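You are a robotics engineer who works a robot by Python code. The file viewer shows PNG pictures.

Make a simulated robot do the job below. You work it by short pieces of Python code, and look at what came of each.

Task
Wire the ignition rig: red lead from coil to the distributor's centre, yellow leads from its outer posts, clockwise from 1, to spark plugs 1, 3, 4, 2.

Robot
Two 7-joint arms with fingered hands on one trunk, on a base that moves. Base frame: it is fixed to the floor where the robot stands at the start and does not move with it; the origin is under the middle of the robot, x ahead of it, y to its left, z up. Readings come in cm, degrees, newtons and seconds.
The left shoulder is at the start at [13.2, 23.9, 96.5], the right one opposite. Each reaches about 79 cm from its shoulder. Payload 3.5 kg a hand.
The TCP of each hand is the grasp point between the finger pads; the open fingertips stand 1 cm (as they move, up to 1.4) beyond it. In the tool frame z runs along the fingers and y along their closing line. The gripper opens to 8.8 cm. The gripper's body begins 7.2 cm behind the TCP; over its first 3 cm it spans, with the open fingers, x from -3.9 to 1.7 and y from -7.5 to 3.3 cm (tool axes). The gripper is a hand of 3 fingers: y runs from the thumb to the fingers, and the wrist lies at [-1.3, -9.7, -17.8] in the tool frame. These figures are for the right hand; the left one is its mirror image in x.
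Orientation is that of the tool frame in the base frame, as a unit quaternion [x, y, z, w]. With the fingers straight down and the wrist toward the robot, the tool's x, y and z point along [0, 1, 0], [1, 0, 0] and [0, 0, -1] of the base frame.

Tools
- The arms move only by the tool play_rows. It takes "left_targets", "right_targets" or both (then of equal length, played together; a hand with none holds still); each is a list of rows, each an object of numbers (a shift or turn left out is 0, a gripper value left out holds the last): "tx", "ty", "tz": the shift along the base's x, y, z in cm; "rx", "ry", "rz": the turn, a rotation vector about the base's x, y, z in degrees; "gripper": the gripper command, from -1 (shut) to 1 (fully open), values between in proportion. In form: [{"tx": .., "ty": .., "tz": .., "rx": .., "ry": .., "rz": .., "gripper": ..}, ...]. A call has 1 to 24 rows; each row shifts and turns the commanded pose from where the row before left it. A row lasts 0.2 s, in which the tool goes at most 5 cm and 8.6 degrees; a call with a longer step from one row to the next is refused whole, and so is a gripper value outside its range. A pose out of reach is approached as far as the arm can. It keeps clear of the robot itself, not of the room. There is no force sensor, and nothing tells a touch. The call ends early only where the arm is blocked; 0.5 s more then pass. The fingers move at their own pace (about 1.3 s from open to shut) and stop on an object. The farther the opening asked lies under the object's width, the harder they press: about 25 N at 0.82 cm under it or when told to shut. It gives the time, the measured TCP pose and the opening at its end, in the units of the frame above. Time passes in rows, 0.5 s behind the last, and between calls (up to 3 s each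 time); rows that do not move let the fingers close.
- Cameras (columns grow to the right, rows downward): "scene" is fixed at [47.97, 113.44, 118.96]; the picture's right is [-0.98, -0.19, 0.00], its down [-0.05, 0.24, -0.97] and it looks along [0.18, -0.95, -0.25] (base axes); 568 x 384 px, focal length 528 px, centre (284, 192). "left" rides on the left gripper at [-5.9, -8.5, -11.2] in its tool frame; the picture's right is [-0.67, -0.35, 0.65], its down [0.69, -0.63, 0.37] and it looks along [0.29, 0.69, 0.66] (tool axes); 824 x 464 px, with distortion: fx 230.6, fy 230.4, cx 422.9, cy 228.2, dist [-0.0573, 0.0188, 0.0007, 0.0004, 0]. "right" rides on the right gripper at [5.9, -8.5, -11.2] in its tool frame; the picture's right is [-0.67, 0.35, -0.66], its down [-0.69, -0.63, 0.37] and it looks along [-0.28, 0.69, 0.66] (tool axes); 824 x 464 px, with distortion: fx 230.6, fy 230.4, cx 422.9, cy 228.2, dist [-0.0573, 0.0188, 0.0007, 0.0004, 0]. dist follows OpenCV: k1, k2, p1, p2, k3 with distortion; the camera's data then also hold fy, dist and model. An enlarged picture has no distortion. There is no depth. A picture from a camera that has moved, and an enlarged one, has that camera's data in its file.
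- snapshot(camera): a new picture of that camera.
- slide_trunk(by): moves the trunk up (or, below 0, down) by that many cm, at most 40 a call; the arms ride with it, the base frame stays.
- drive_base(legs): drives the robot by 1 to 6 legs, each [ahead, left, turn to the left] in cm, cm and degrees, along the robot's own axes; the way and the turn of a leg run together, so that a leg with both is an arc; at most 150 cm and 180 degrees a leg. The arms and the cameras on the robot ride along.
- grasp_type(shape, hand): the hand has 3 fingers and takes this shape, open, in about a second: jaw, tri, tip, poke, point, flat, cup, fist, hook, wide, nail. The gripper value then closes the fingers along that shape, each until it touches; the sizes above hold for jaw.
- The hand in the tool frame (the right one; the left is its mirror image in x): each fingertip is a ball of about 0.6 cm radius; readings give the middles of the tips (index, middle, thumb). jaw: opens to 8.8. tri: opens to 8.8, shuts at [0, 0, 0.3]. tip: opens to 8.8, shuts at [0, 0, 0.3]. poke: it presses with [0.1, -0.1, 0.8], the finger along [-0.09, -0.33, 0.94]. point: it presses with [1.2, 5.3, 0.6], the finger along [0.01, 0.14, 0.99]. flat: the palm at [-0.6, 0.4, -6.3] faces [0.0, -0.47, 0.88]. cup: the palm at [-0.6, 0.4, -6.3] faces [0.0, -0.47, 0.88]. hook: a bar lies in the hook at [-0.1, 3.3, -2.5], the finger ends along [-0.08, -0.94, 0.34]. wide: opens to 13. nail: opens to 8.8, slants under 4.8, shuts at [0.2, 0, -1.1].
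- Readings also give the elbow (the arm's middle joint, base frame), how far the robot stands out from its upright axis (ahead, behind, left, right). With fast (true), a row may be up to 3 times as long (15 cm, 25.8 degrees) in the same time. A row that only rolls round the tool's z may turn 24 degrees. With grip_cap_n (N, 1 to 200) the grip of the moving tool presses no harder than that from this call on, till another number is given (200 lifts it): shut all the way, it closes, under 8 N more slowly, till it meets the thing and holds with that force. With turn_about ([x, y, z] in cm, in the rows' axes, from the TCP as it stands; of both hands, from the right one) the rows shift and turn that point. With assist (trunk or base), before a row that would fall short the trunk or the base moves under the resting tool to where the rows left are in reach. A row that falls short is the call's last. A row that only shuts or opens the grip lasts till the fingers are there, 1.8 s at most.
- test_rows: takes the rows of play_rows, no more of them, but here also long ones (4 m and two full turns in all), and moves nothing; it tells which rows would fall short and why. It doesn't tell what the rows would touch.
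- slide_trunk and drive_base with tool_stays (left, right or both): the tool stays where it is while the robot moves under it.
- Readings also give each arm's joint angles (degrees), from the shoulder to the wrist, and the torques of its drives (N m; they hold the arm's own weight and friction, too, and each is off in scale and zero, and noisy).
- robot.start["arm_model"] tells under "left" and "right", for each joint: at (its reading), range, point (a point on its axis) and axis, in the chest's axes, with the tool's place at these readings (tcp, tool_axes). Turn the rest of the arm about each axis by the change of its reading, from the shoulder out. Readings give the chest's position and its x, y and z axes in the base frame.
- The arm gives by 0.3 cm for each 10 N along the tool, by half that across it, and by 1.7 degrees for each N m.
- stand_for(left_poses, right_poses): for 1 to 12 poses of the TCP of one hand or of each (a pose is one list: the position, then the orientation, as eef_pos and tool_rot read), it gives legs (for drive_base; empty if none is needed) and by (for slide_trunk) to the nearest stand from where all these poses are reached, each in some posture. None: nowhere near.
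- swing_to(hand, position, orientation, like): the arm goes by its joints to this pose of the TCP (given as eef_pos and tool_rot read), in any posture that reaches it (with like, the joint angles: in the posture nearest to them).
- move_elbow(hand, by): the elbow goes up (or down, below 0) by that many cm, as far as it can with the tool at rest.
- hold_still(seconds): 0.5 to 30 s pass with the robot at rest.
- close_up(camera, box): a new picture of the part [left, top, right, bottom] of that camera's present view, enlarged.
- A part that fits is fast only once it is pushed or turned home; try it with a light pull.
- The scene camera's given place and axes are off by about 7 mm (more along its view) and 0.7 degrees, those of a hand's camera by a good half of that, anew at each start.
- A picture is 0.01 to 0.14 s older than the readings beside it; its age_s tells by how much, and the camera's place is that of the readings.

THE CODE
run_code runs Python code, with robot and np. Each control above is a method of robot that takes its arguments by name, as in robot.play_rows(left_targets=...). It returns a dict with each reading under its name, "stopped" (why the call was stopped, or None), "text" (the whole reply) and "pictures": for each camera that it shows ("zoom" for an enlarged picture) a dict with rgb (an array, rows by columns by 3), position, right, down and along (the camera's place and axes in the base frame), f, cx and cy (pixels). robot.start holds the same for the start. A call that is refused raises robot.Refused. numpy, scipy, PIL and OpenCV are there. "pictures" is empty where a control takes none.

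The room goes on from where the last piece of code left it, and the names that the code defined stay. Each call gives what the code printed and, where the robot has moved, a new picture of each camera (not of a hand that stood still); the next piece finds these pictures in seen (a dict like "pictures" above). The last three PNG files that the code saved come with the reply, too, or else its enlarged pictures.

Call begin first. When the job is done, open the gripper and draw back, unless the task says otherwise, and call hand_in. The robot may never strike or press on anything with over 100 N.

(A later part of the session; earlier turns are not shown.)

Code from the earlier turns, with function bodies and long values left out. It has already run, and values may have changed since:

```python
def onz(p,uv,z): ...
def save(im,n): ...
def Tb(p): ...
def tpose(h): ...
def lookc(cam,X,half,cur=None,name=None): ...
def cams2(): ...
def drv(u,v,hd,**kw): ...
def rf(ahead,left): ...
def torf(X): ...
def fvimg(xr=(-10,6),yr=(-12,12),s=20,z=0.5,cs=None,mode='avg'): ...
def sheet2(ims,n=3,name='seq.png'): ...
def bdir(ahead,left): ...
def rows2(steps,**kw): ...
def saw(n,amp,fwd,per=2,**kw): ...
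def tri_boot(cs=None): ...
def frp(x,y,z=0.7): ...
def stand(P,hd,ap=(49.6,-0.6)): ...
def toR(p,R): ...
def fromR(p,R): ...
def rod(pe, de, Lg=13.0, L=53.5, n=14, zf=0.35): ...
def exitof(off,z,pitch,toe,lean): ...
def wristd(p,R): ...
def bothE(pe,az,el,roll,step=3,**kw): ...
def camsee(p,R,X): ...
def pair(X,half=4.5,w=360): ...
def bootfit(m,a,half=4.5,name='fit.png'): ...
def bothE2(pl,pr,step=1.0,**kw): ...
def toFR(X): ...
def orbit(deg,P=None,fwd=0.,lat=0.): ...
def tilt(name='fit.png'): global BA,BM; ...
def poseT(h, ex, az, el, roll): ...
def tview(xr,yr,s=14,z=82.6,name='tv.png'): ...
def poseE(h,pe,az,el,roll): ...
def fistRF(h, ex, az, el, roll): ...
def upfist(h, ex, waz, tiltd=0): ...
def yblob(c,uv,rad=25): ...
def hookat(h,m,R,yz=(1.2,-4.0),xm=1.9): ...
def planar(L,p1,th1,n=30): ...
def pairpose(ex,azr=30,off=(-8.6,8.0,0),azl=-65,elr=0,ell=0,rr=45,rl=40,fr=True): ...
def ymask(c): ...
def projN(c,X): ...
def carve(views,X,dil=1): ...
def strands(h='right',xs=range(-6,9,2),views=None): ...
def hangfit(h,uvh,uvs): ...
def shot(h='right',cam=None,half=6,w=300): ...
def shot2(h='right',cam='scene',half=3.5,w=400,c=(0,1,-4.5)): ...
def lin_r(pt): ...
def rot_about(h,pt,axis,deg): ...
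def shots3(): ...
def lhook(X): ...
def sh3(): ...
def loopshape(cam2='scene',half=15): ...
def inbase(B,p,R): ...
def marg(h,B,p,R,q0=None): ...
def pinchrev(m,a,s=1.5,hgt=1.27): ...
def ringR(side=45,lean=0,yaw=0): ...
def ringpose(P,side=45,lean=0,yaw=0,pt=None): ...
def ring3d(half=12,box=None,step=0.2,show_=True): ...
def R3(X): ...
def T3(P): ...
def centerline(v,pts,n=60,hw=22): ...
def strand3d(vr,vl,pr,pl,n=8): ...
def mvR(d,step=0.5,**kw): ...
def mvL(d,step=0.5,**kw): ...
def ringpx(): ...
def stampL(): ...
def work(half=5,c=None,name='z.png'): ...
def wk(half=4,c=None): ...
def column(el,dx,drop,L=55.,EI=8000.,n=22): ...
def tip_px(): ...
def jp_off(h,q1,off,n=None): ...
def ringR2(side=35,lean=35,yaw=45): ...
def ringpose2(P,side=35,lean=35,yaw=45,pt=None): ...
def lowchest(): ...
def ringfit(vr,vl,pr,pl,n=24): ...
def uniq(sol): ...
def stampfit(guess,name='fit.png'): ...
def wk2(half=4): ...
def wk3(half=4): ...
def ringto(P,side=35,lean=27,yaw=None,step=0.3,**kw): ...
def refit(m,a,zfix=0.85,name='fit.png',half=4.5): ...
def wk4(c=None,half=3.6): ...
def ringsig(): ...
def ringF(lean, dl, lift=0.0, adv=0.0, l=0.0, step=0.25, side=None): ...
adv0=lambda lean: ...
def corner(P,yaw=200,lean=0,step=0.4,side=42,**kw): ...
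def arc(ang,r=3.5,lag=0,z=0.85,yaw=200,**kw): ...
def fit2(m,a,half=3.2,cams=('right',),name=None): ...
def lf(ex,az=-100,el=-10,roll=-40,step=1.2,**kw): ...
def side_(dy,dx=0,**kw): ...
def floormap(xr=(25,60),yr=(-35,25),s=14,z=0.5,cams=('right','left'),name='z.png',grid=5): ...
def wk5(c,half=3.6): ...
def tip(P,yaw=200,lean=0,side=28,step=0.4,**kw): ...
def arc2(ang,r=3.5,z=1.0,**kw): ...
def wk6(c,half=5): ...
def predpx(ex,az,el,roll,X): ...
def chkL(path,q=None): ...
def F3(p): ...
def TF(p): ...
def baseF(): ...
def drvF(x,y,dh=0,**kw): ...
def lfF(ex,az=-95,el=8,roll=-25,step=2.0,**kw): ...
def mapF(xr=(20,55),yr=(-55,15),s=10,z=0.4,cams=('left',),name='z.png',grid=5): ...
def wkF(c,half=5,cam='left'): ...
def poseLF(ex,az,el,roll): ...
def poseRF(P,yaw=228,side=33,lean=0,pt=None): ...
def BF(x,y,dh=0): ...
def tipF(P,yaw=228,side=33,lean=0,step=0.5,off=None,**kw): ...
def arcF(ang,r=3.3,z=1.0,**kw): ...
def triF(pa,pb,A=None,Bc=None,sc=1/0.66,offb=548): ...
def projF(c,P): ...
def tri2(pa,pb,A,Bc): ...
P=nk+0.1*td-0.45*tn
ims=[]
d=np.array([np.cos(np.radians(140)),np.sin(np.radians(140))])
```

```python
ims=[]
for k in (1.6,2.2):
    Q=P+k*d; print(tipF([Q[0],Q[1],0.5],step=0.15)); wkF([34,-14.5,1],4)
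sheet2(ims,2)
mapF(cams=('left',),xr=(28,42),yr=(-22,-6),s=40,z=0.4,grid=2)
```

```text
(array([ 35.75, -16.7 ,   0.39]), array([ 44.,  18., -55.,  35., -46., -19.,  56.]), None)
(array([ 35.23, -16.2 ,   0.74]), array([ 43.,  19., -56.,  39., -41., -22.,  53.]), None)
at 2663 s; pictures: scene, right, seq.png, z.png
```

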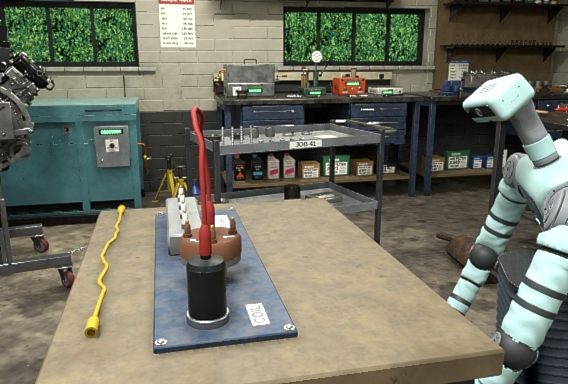

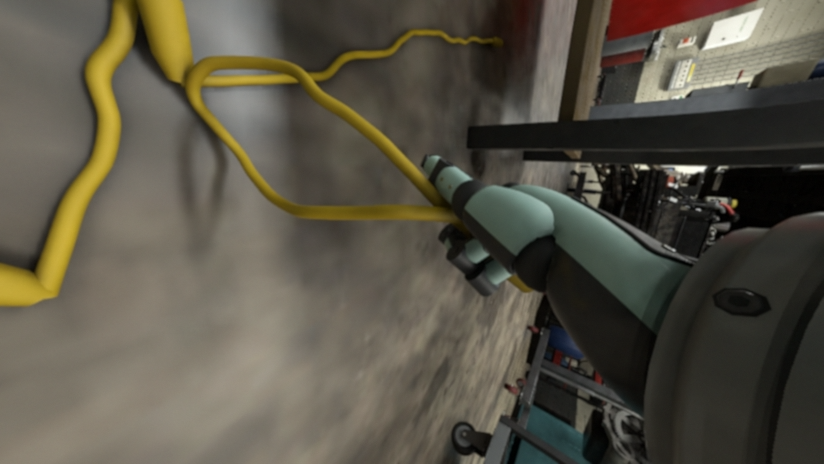

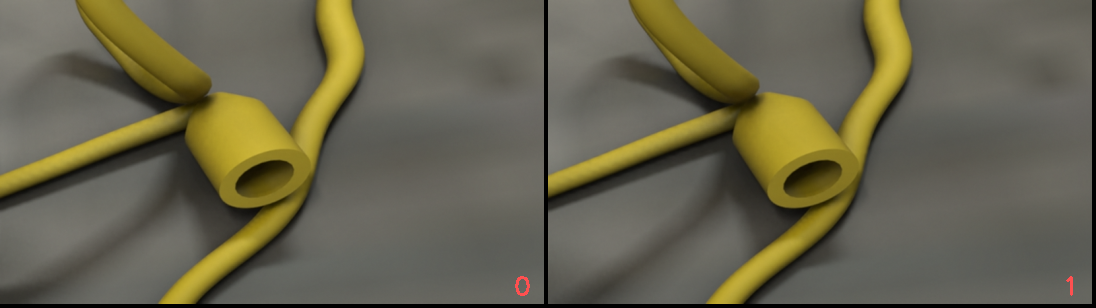

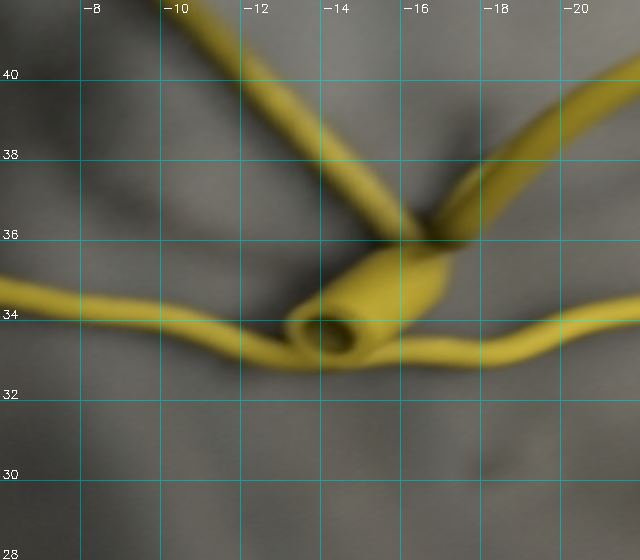

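```python
ims=[]
print(tipF([P[0],P[1],0.7],step=0.4)); print(tipF([P[0],P[1],3.0],step=0.4)); wkF([34,-16,1],6)
print(tipF([36.0,-21,3.0],yaw=190,side=25,step=0.8)); print(tipF([35.8,-21,0.9],yaw=190,side=25,step=0.4)); wkF([34,-18,1],6)
sheet2(ims,2)
mapF(cams=('left',),xr=(26,44),yr=(-34,-4),s=28,z=0.4,grid=2)
```

```text
(array([ 36.8 , -17.52,   0.43]), array([ 46.,  18., -54.,  32., -51., -16.,  60.]), None)
(array([ 36.72, -17.73,   3.08]), array([ 44.,  27., -60.,  50., -24., -25.,  43.]), None)
(array([ 36.03, -21.22,   2.98]), array([ 28.,  21., -40.,  62., -24., -61.,  63.]), None)
(array([ 35.71, -20.98,   0.91]), array([ 30.,  19., -42.,  53., -28., -57.,  68.]), None)
at 2671 s; pictures: scene, right, seq.png, z.png
```

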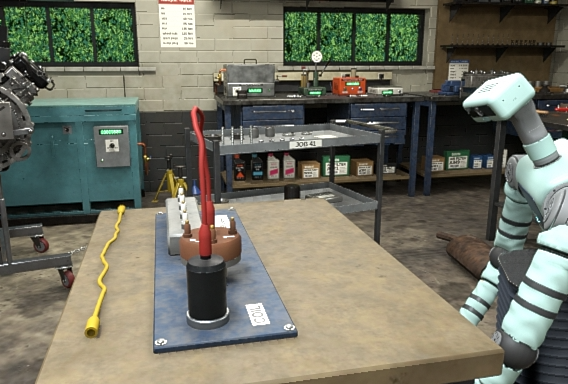

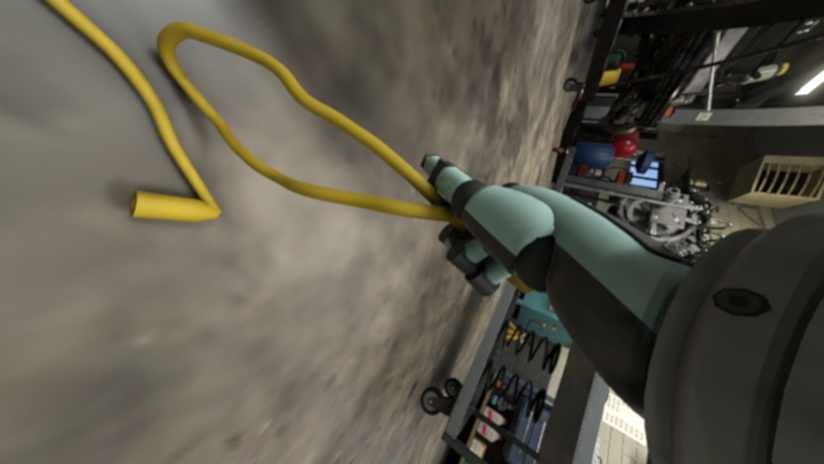

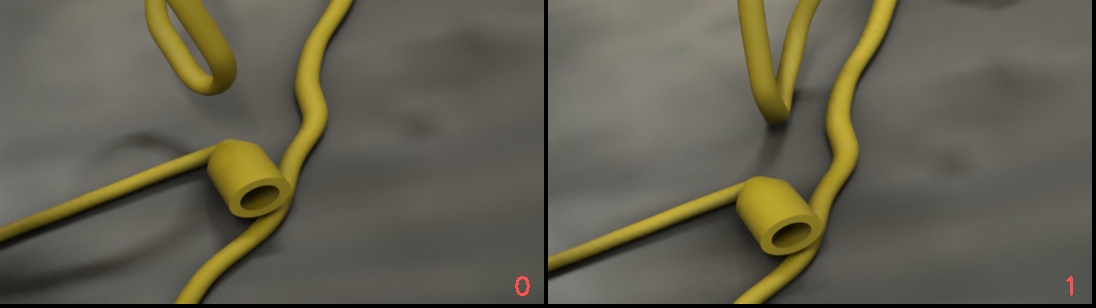

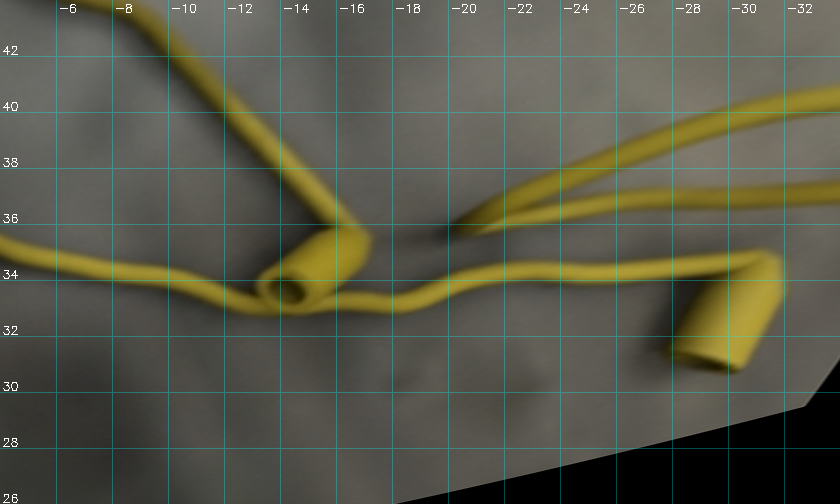

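```python
print(tipF([35.8,-21,4.5],yaw=190,side=25,step=0.6))
print(tipF([36.5,-12.5,4.5],yaw=215,side=22,step=0.8)); robot.hold_still(seconds=0.6)
a=lookc('left',TF([34.5,-14,1.5]),4.5); b=lookc('right',TF([34.5,-14,1.5]),4.5)
save(np.vstack([a['rgb'],b['rgb']]),'z1.png')
```

```text
(array([ 35.9 , -20.98,   4.47]), array([ 26.,  23., -40.,  69., -20., -64.,  62.]), None)
(array([ 36.25, -12.19,   4.61]), array([ 35.,  18., -53.,  63., -26., -60.,  52.]), None)
at 2677 s; pictures: scene, right, z1.png
```

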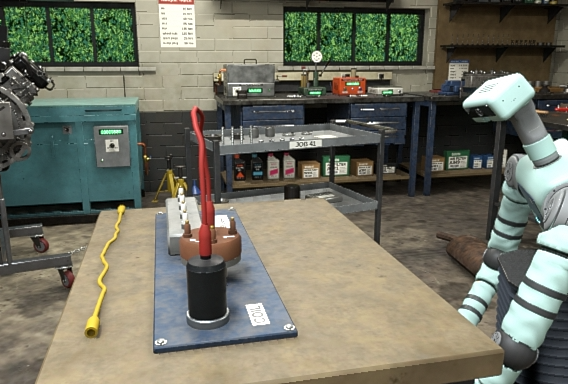

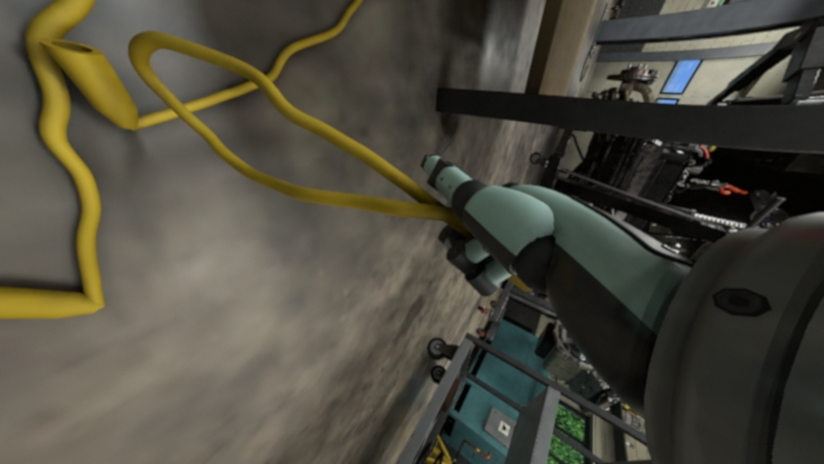

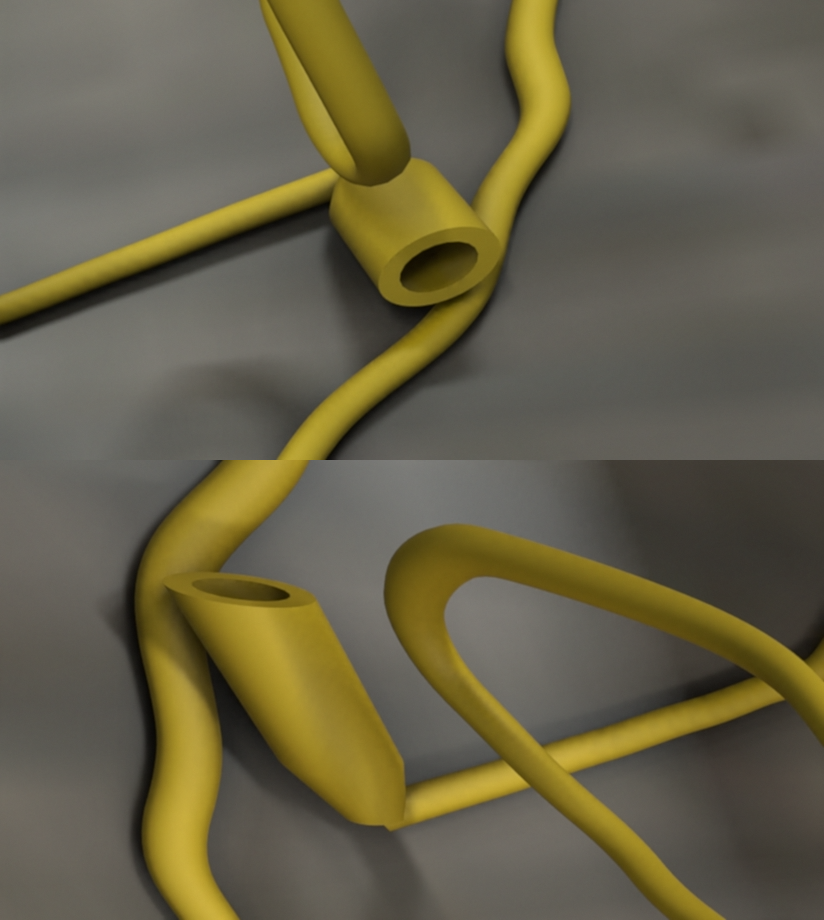

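```python
print('mouth',tri2((439,266),(241,130),a,b))
print('tip',tri2((375,165),(420,170),a,b), tri2((375,165),(415,130),a,b))
for z in (0.35,):
    for uv in [(530,40),(548,105),(500,190),(480,290),(410,345),(340,400),(305,445)]:
        print('L',uv,F3(Tb(onz(a,uv,z))))
    for uv in [(180,390),(186,290),(168,150),(185,75),(260,15)]:
        print('R',uv,F3(Tb(onz(b,uv,z))))
print('neck',F3(Tb(onz(b,(392,352),0.5))),F3(Tb(onz(a,(385,172),0.5))))
print('tail',F3(Tb(onz(b,(600,285),0.35))),F3(Tb(onz(a,(160,247),0.35))))
```

```text
mouth (array([ 33.68, -12.96,   1.85]), array([0.08, 0.08]))
tip (array([ 35.27, -12.67,   4.63]), array([0.12, 0.12])) (array([ 35.17, -12.11,   5.19]), array([0.05, 0.05]))
L (530, 40) [ 33.93 -20.47   0.35]
L (548, 105) [ 33.17 -18.67   0.35]
L (500, 190) [ 33.24 -16.35   0.35]
L (480, 290) [ 32.81 -13.77   0.35]
L (410, 345) [ 33.41 -12.22   0.35]
L (340, 400) [ 34.01 -10.64   0.35]
L (305, 445) [34.19 -9.43  0.35]
R (180, 390) [ 33.32 -18.1    0.35]
R (186, 290) [ 33.35 -16.14   0.35]
R (168, 150) [ 33.13 -13.68   0.35]
R (185, 75) [ 33.28 -12.27   0.35]
R (260, 15) [ 34.02 -10.68   0.35]
neck [ 35.84 -16.32   0.5 ] [ 35.11 -16.49   0.5 ]
tail [ 39.08 -13.3    0.35] [ 38.25 -14.03   0.35]
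at 2677 s; pictures: none, as the robot has not moved
```

```python
ims=[]
nk=np.array([35.6,-16.35])
print(tipF([37.2,-12.1,4.0],yaw=220,side=22,step=0.4))
print(tipF([37.2,-12.1,1.6],yaw=220,side=22,step=0.3)); wkF([34.3,-14,1.3],4.5); wkF([34.3,-14,1.3],4.5,'right')
sheet2(ims,2)
```

```text
(array([ 37.36, -12.13,   4.04]), array([ 38.,  17., -56.,  59., -28., -55.,  51.]), None)
(array([ 37.39, -12.08,   1.69]), array([ 41.,  13., -58.,  47., -34., -50.,  57.]), None)
at 2681 s; pictures: scene, right, seq.png
```

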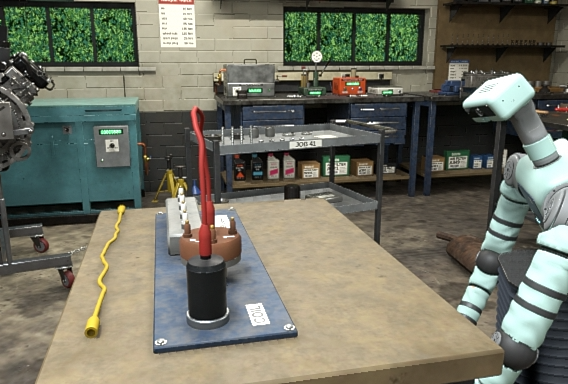

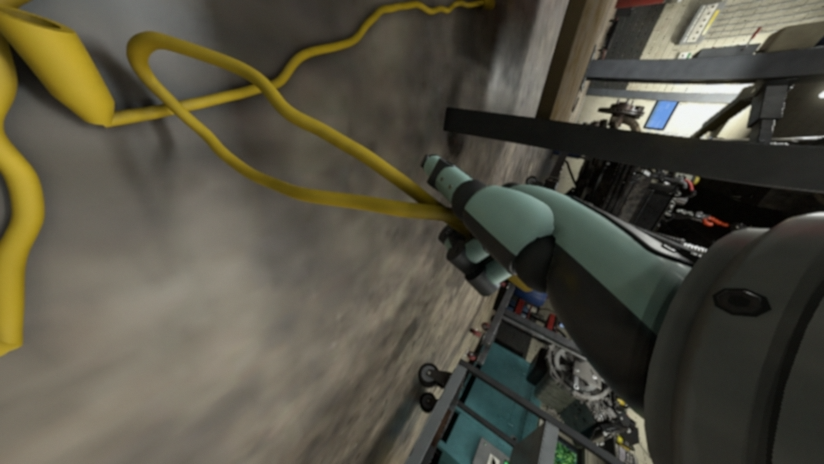

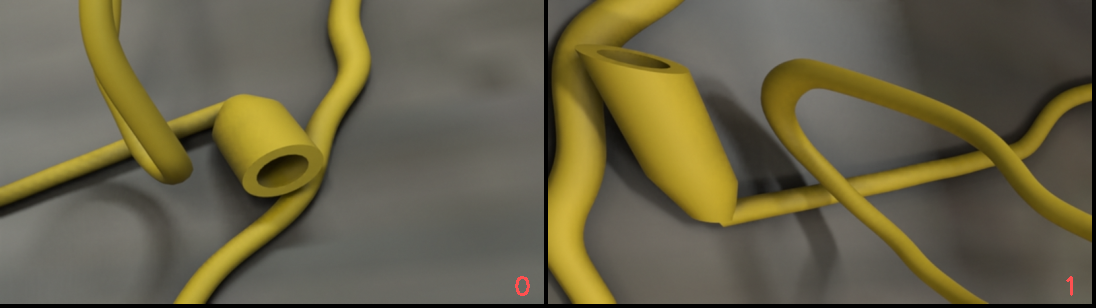

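```python
ims=[]
for th in (97,112):
    print(arcF(th,3.5,1.5,yaw=th+128,side=22,off=0.9,step=0.15)); wkF([34,-14.5,1.3],4.5); wkF([34,-14.5,1.3],4.5,'right')
sheet2(ims,2)
```

```text
(array([ 35.  , -12.96,   1.46]), array([ 40.,  14., -60.,  48., -36., -48.,  56.]), None)
(array([ 34.34, -13.3 ,   1.45]), array([ 43.,  17., -67.,  50., -41., -39.,  52.]), None)
at 2687 s; pictures: scene, right, seq.png
```

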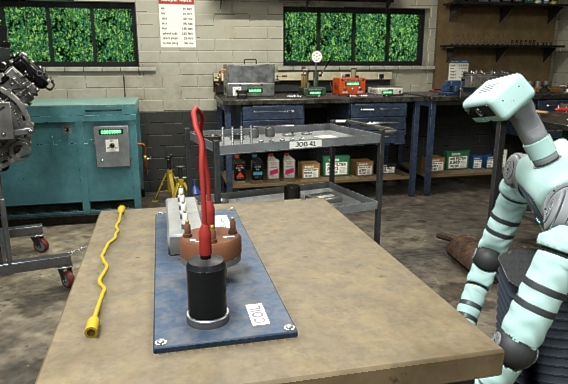

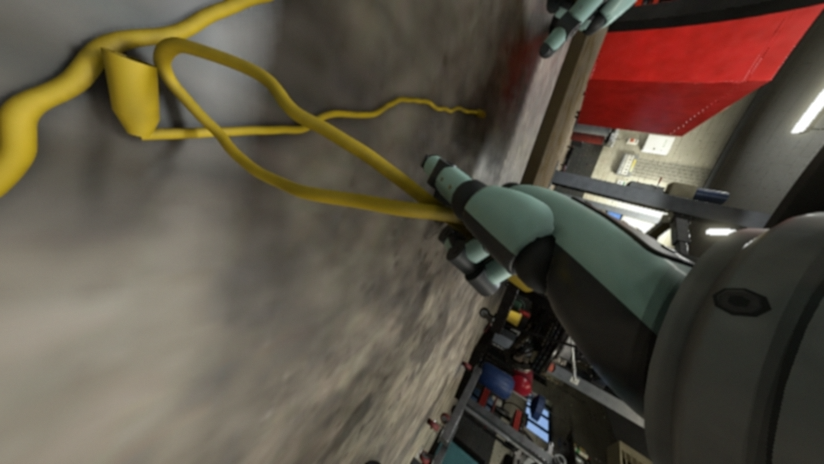

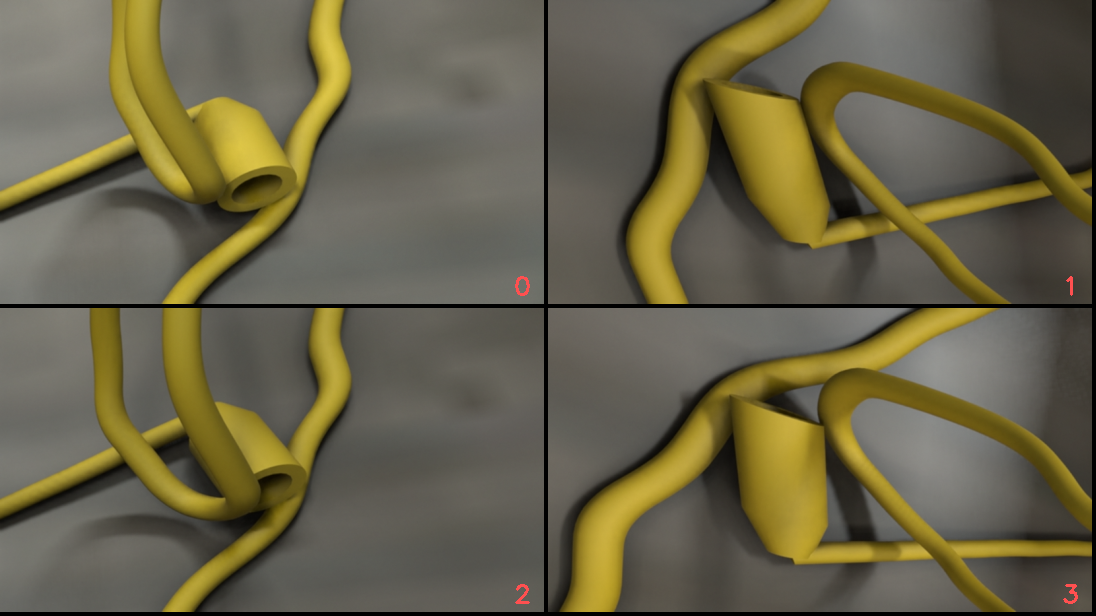

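```python
print(arcF(88,3.4,1.5,yaw=228,side=22,off=0.9,step=0.2)); robot.hold_still(seconds=0.6)
a=lookc('left',TF([34.3,-14,1.2]),4); b=lookc('right',TF([34.3,-14,1.2]),4)
save(np.vstack([a['rgb'],b['rgb']]),'z1.png')
```

```text
(array([ 35.71, -13.02,   1.35]), array([ 41.,  15., -61.,  48., -38., -45.,  54.]), None)
at 2690 s; pictures: scene, right, z1.png
```

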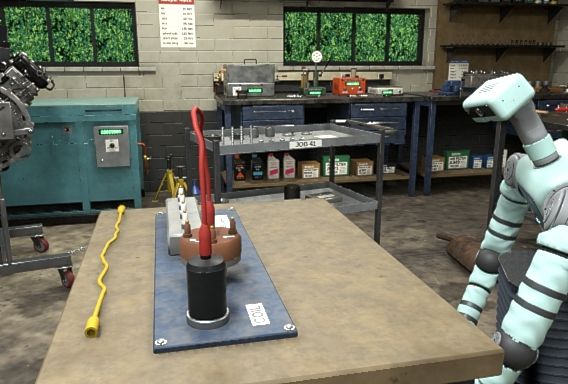

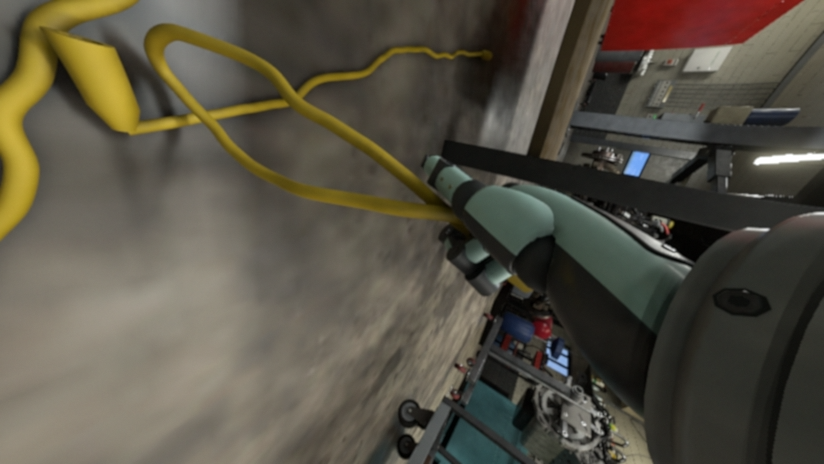

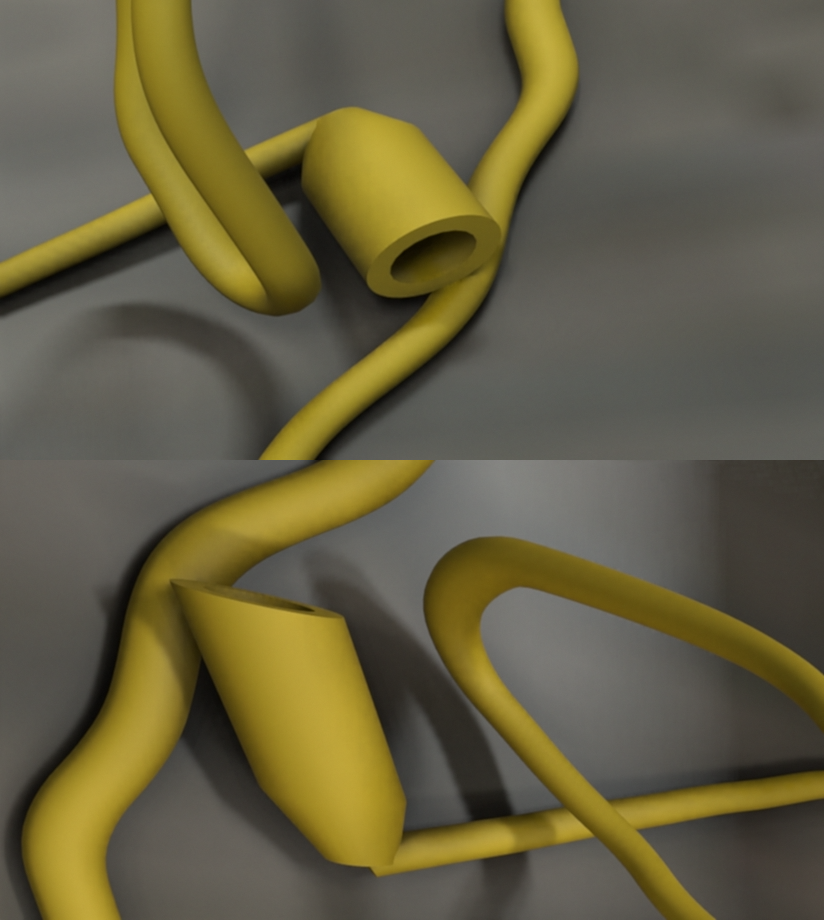

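```python
print('mouth',tri2((433,256),(258,138),a,b))
print('neck',tri2((350,125),(362,400),a,b))
def ringpts(a,b,pl,pr,n=20):
    X=ringfit(b,a,pr,pl,n); p,R=tpose('right')
    for x in X:
        t=T3(x[:3]); print(F3(t),round(x[3],2),np.round(R.T@(t-p),2))
# epipolar matches for points on the R strand and tip
def epi(a,b,pb,pl):
    pl=np.array(pl,float); d=np.r_[0,np.cumsum(np.linalg.norm(np.diff(pl,axis=0),axis=1))]; t=np.linspace(0,d[-1],200)
    Q=np.c_[np.interp(t,d,pl[:,0]),np.interp(t,d,pl[:,1])]
    best=min((tri2(q,pb,a,b)+(q,) for q in Q),key=lambda x:x[1][0]); return best
Rs=[(128,0),(130,100),(170,195),(215,265),(250,290),(280,292)]; Ls=[(165,0),(175,90),(230,185),(290,275),(280,292)]
for pb in [(660,420),(600,360),(540,290),(480,220),(455,160)]: print('R',epi(a,b,pb,Rs))
for pb in [(460,120),(500,103),(600,130),(700,165)]: print('L',epi(a,b,pb,Ls))
```

```text
mouth (array([ 33.65, -13.37,   1.43]), array([0.08, 0.08]))
neck (array([ 35.75, -16.86,   0.8 ]), array([0.17, 0.17]))
R (array([ 38.91, -14.8 ,   4.16]), array([0., 0.]), array([129.16,  57.78]))
R (array([ 38.1 , -14.13,   2.66]), array([0., 0.]), array([150.76, 149.3 ]))
R (array([ 37.12, -13.33,   1.77]), array([0.01, 0.01]), array([186.16, 220.13]))
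R (array([ 36.13, -12.62,   1.23]), array([0.01, 0.01]), array([228.91, 274.93]))
R (array([ 35.49, -11.95,   1.72]), array([0., 0.]), array([265.58, 291.04]))
L (array([ 35.23, -11.43,   2.59]), array([0.01, 0.01]), array([285.02, 283.47]))
L (array([ 35.36, -10.98,   3.59]), array([0., 0.]), array([282.64, 263.96]))
L (array([ 36.17, -10.72,   5.24]), array([0.01, 0.01]), array([240.56, 200.84]))
L (array([ 37.01, -10.58,   6.89]), array([0., 0.]), array([196.57, 127.25]))
at 2690 s; pictures: none, as the robot has not moved
```

```python
ims=[]
OFFN=0.3
print(tipF([35.5,-13.2,0.65],yaw=228,side=22,step=0.2))
for xy in [(34.7,-13.65),(34.1,-14.0)]:
    print(tipF([xy[0],xy[1],0.65],yaw=228,side=22,step=0.15)); wkF([34,-14.5,1.3],4); wkF([34,-14.5,1.3],4,'right')
sheet2(ims,2)
```

```text
(array([ 35.39, -13.04,   0.85]), array([ 41.,  14., -61.,  46., -40., -44.,  57.]), None)
(array([ 34.92, -13.62,   0.62]), array([ 41.,  16., -63.,  47., -39., -45.,  59.]), None)
(array([ 34.04, -14.11,   0.61]), array([ 39.,  16., -63.,  49., -40., -46.,  59.]), None)
at 2695 s; pictures: scene, right, seq.png
```

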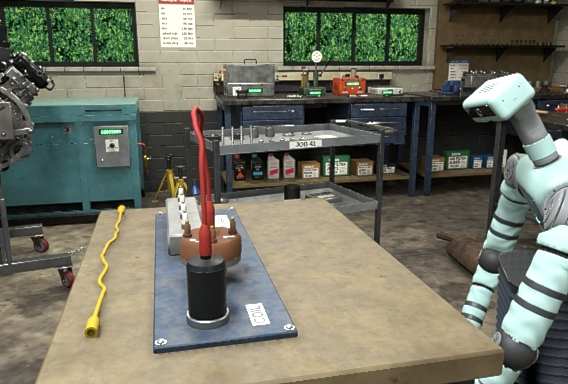

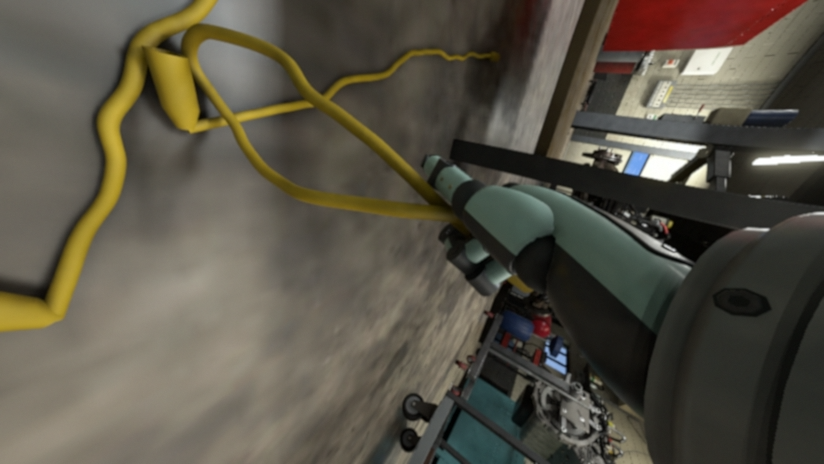

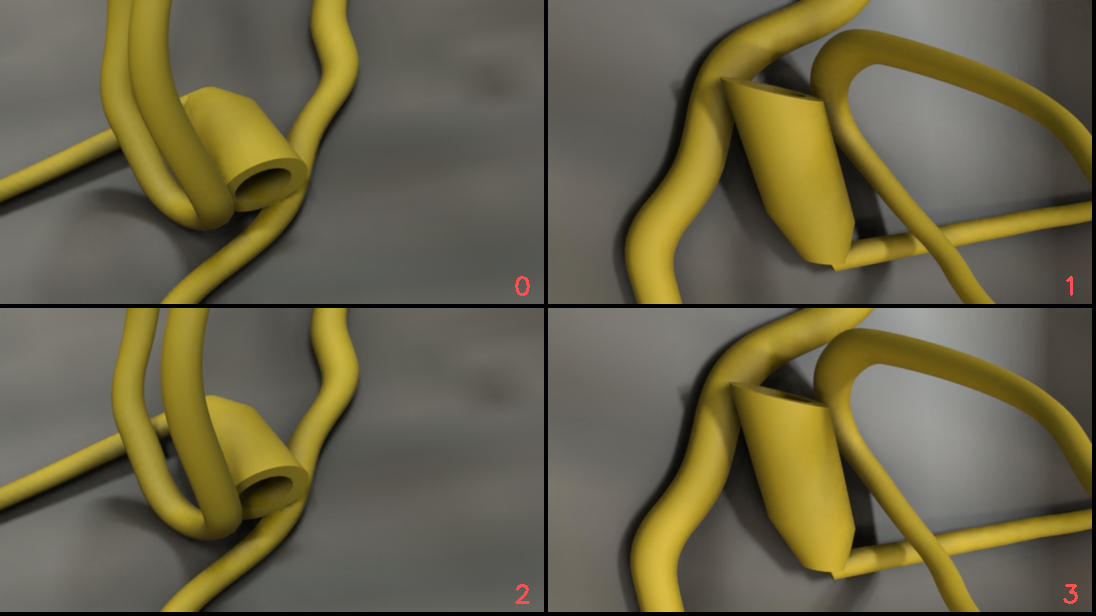

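```python
ims=[]
for xy in [(33.6,-14.6),(33.0,-15.1)]:
    print(tipF([xy[0],xy[1],0.8],yaw=230,side=22,step=0.15)); wkF([34,-14.5,1.3],4); wkF([34,-14.5,1.3],4,'right')
sheet2(ims,2)
```

```text
(array([ 33.71, -14.76,   0.76]), array([ 39.,  18., -64.,  51., -40., -46.,  58.]), None)
(array([ 32.99, -14.92,   0.81]), array([ 38.,  19., -64.,  52., -40., -45.,  58.]), None)
at 2697 s; pictures: scene, right, seq.png
```

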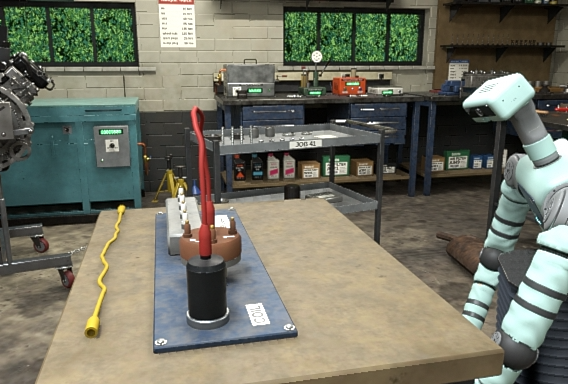

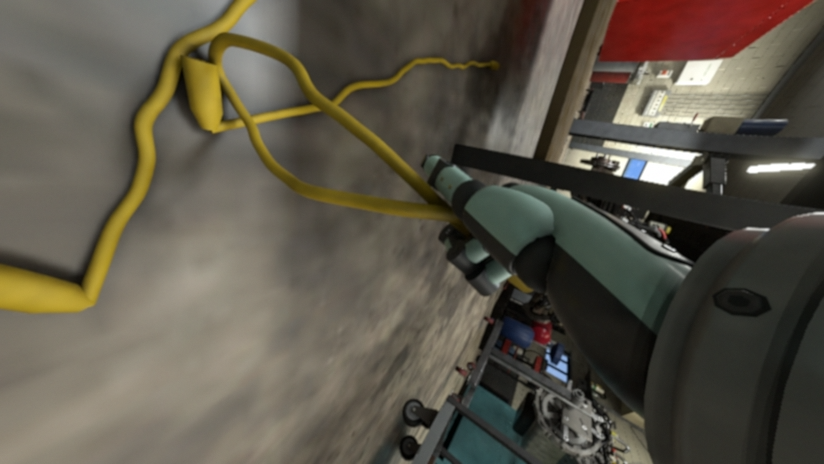

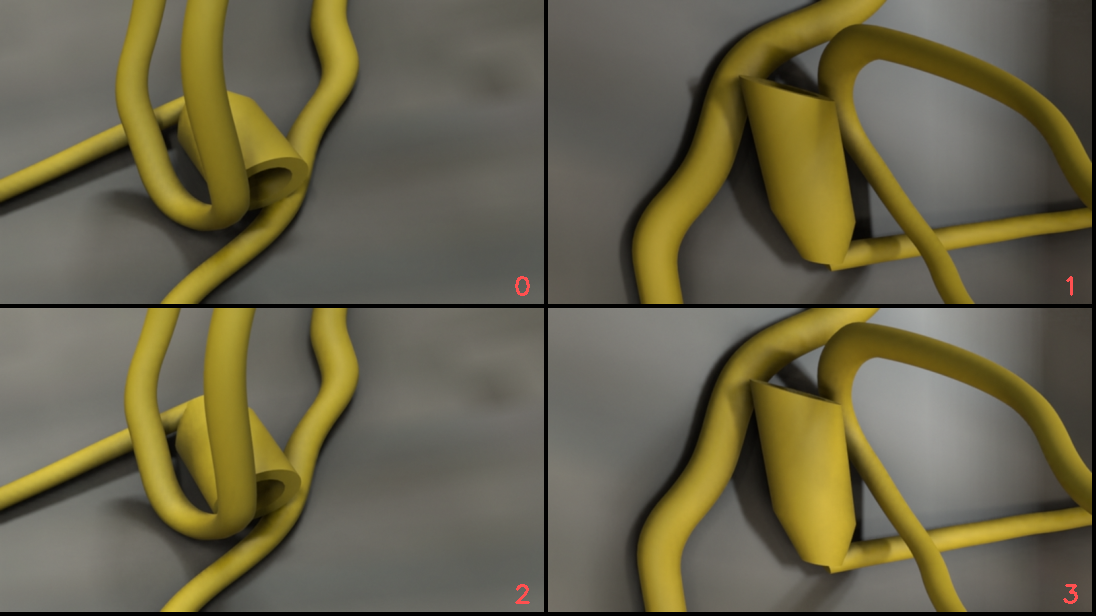

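```python
ims=[]
print(tipF([35.8,-13.0,1.2],yaw=228,side=22,step=0.3)); print(tipF([36.2,-13.5,3.6],yaw=228,side=26,step=0.4))
OFFN=0.0
nk=np.array([35.85,-16.9]); td=np.array([np.cos(np.radians(46)),np.sin(np.radians(46))]); tn=np.array([-td[1],td[0]])
P=nk+0.3*td-0.5*tn
print(tipF([P[0],P[1],3.6],step=0.5)); print(tipF([P[0],P[1],2.1],step=0.3)); robot.hold_still(seconds=0.5); wkF([34.8,-15.5,1],4); wkF([35.5,-16.5,1],4,'right')
sheet2(ims,2)
```

```text
(array([ 35.62, -13.05,   1.23]), array([ 41.,  15., -62.,  48., -37., -46.,  55.]), None)
(array([ 36.27, -13.57,   3.7 ]), array([ 41.,  22., -60.,  58., -27., -44.,  46.]), None)
(array([ 36.39, -16.87,   3.55]), array([ 44.,  28., -63.,  53., -22., -29.,  46.]), None)
(array([ 36.33, -17.02,   2.24]), array([ 45.,  24., -62.,  46., -29., -25.,  49.]), None)
at 2707 s; pictures: scene, right, seq.png
```

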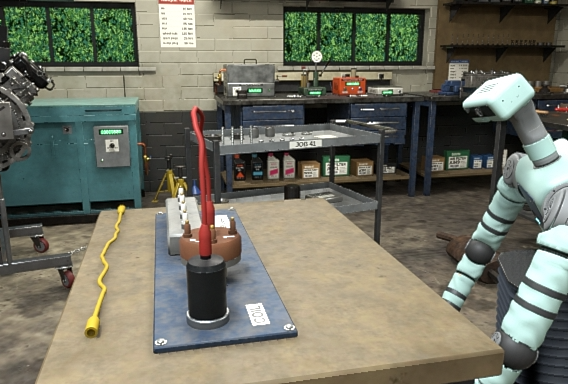

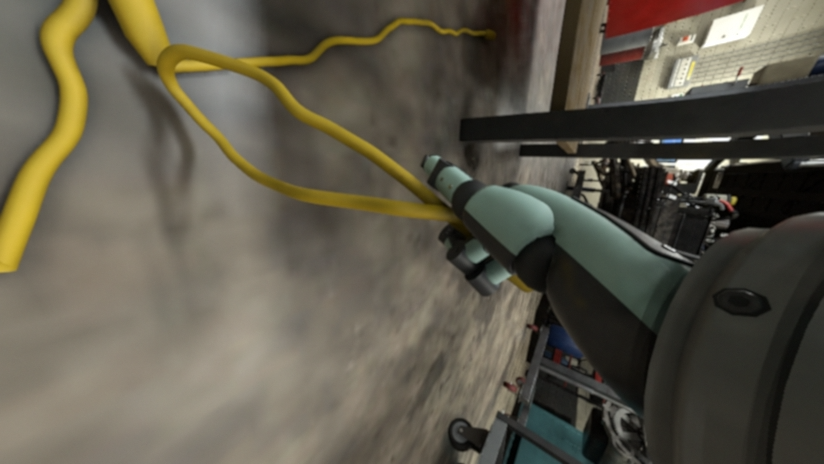

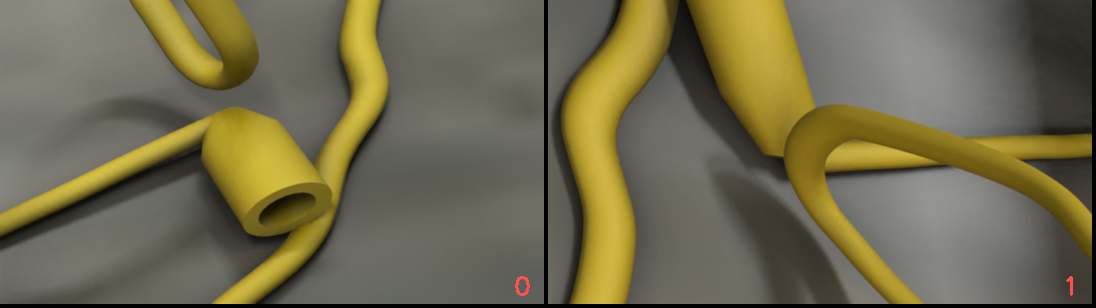

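```python
ims=[]
P=nk+0.5*td-0.4*tn
print(tipF([P[0],P[1],2.0],step=0.3))
for z in (1.1,0.55):
    print(tipF([P[0],P[1],z],step=0.2)); wkF([34.8,-15.5,1],4); wkF([35.5,-16.5,1],4,'right')
sheet2(ims,2)
```

```text
(array([ 36.48, -16.98,   1.94]), array([ 45.,  24., -62.,  44., -30., -24.,  49.]), None)
(array([ 36.54, -16.87,   0.96]), array([ 45.,  20., -59.,  38., -40., -21.,  55.]), None)
(array([ 36.54, -16.64,   0.68]), array([ 46.,  18., -59.,  35., -43., -19.,  57.]), None)
at 2710 s; pictures: scene, right, seq.png
```

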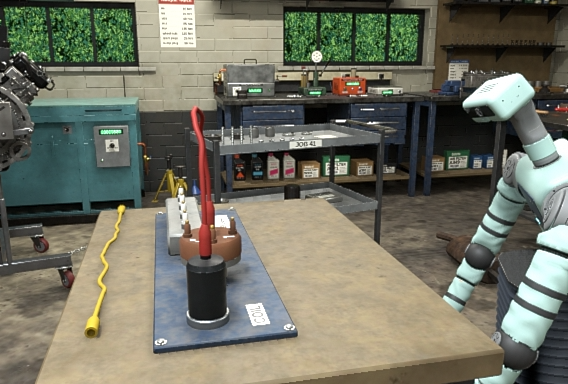

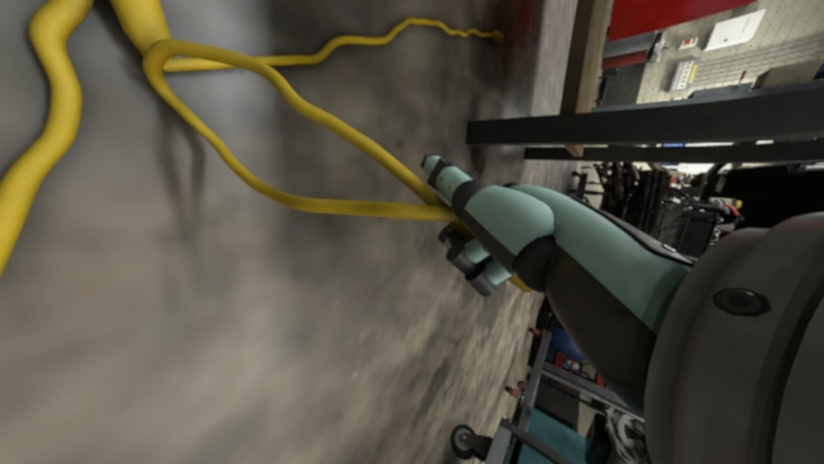

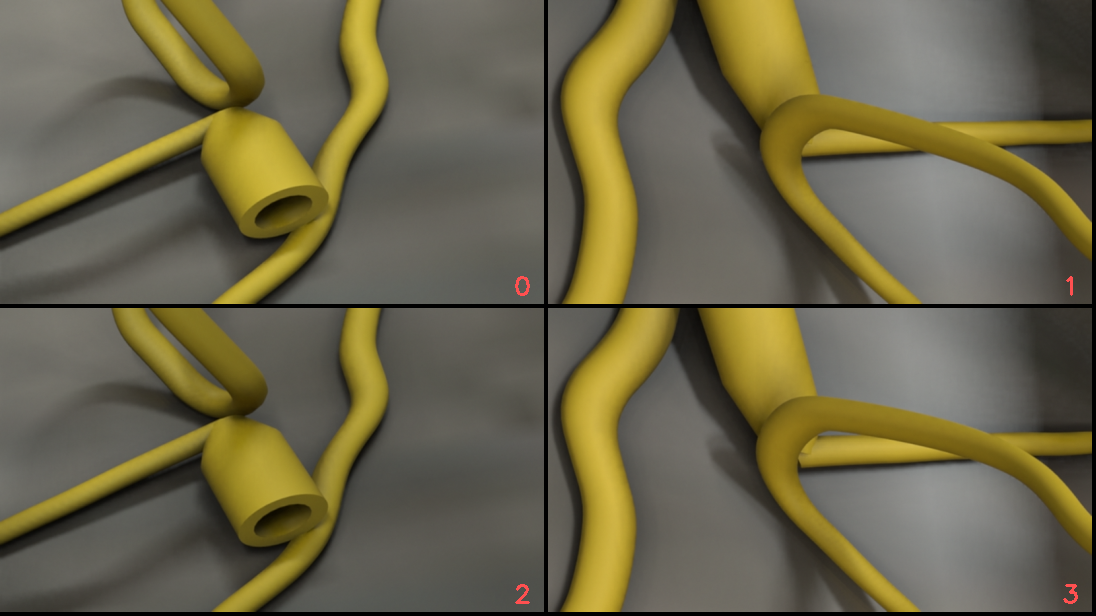

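```python
ims=[]
print(tipF([P[0],P[1],2.2],step=0.3))
P=nk+1.15*td-0.7*tn
print(tipF([P[0],P[1],2.2],step=0.3)); robot.hold_still(seconds=0.5);  wkF([34.8,-15.5,1],4); wkF([35.5,-16.5,1],4,'right')
for z in (1.1,0.55):
    print(tipF([P[0],P[1],z],step=0.2)); wkF([34.8,-15.5,1],4); wkF([35.5,-16.5,1],4,'right')
sheet2(ims,2)
```

```text
(array([ 36.46, -17.06,   2.21]), array([ 45.,  24., -61.,  46., -29., -25.,  48.]), None)
(array([ 37.17, -16.55,   2.14]), array([ 46.,  23., -61.,  44., -29., -24.,  48.]), None)
(array([ 37.29, -16.35,   1.25]), array([ 47.,  19., -59.,  37., -38., -20.,  53.]), None)
(array([ 37.11, -16.6 ,   0.44]), array([ 47.,  16., -57.,  30., -50., -17.,  62.]), None)
at 2716 s; pictures: scene, right, seq.png
```

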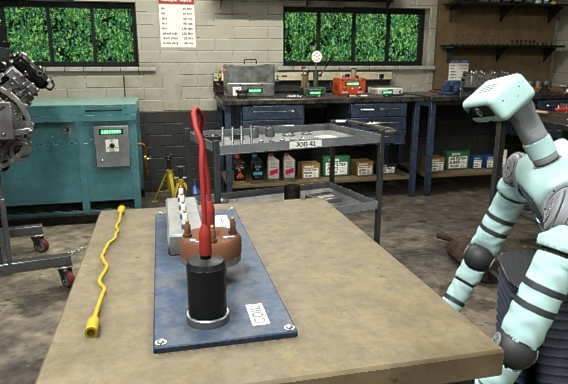

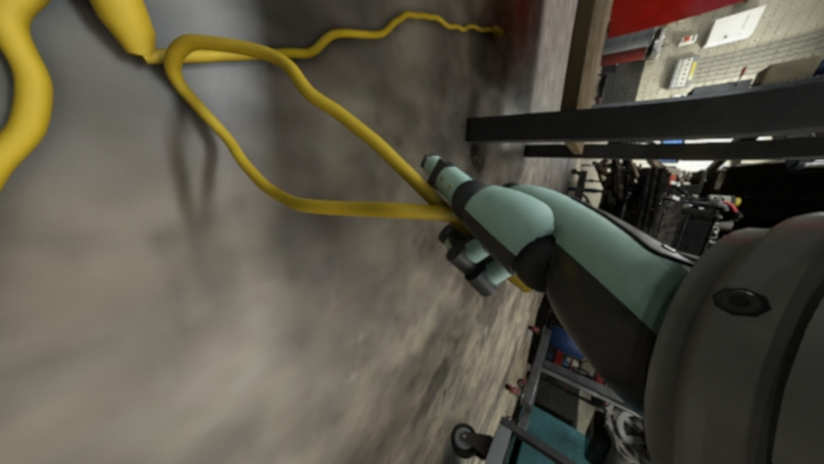

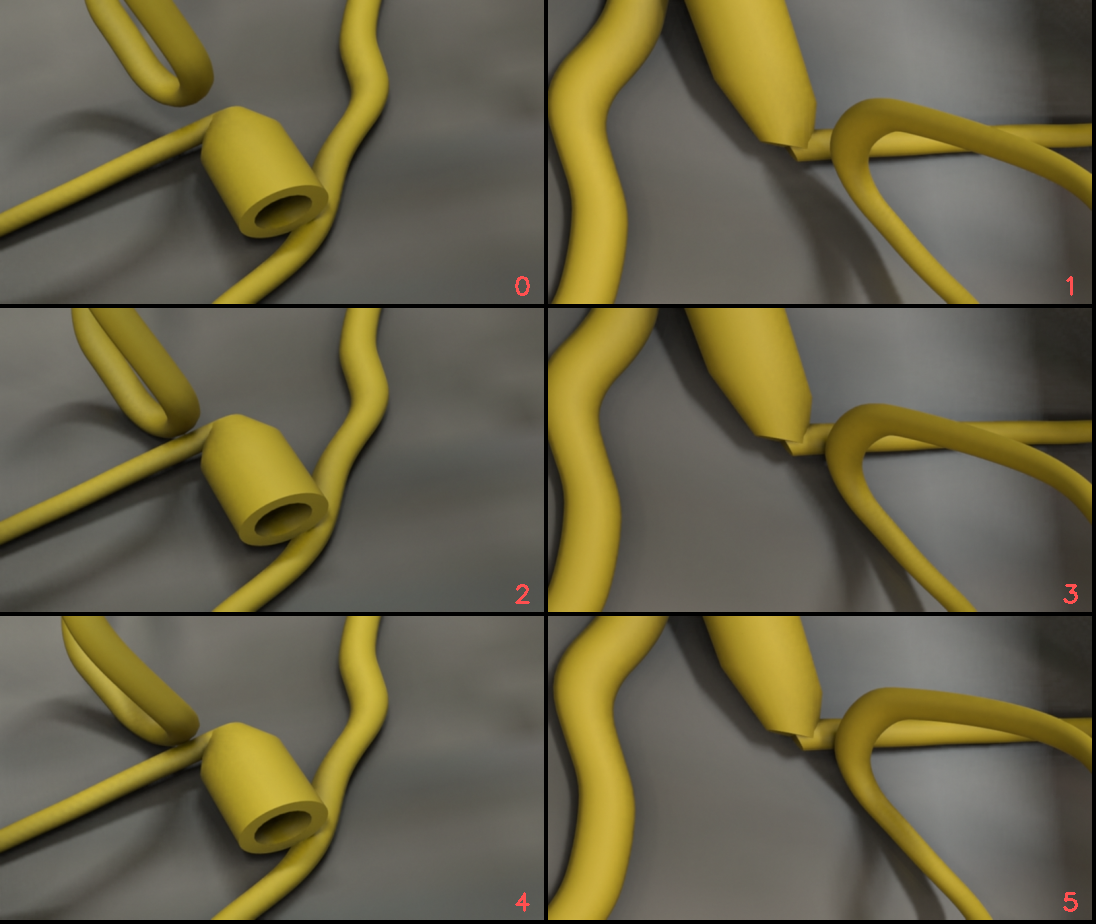

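```python
ims=[]
for k in (1.0,2.0):
    Q=P-k*tn; print(tipF([Q[0],Q[1],0.6],step=0.2)); wkF([34.8,-15.5,1],4); wkF([35.5,-16.5,1],4,'right')
sheet2(ims,2)
```

```text
(array([ 37.71, -17.22,   0.51]), array([ 48.,  17., -57.,  29., -51., -16.,  62.]), None)
(array([ 38.6 , -17.98,   0.55]), array([ 50.,  16., -56.,  25., -58., -13.,  68.]), None)
at 2718 s; pictures: scene, right, seq.png
```

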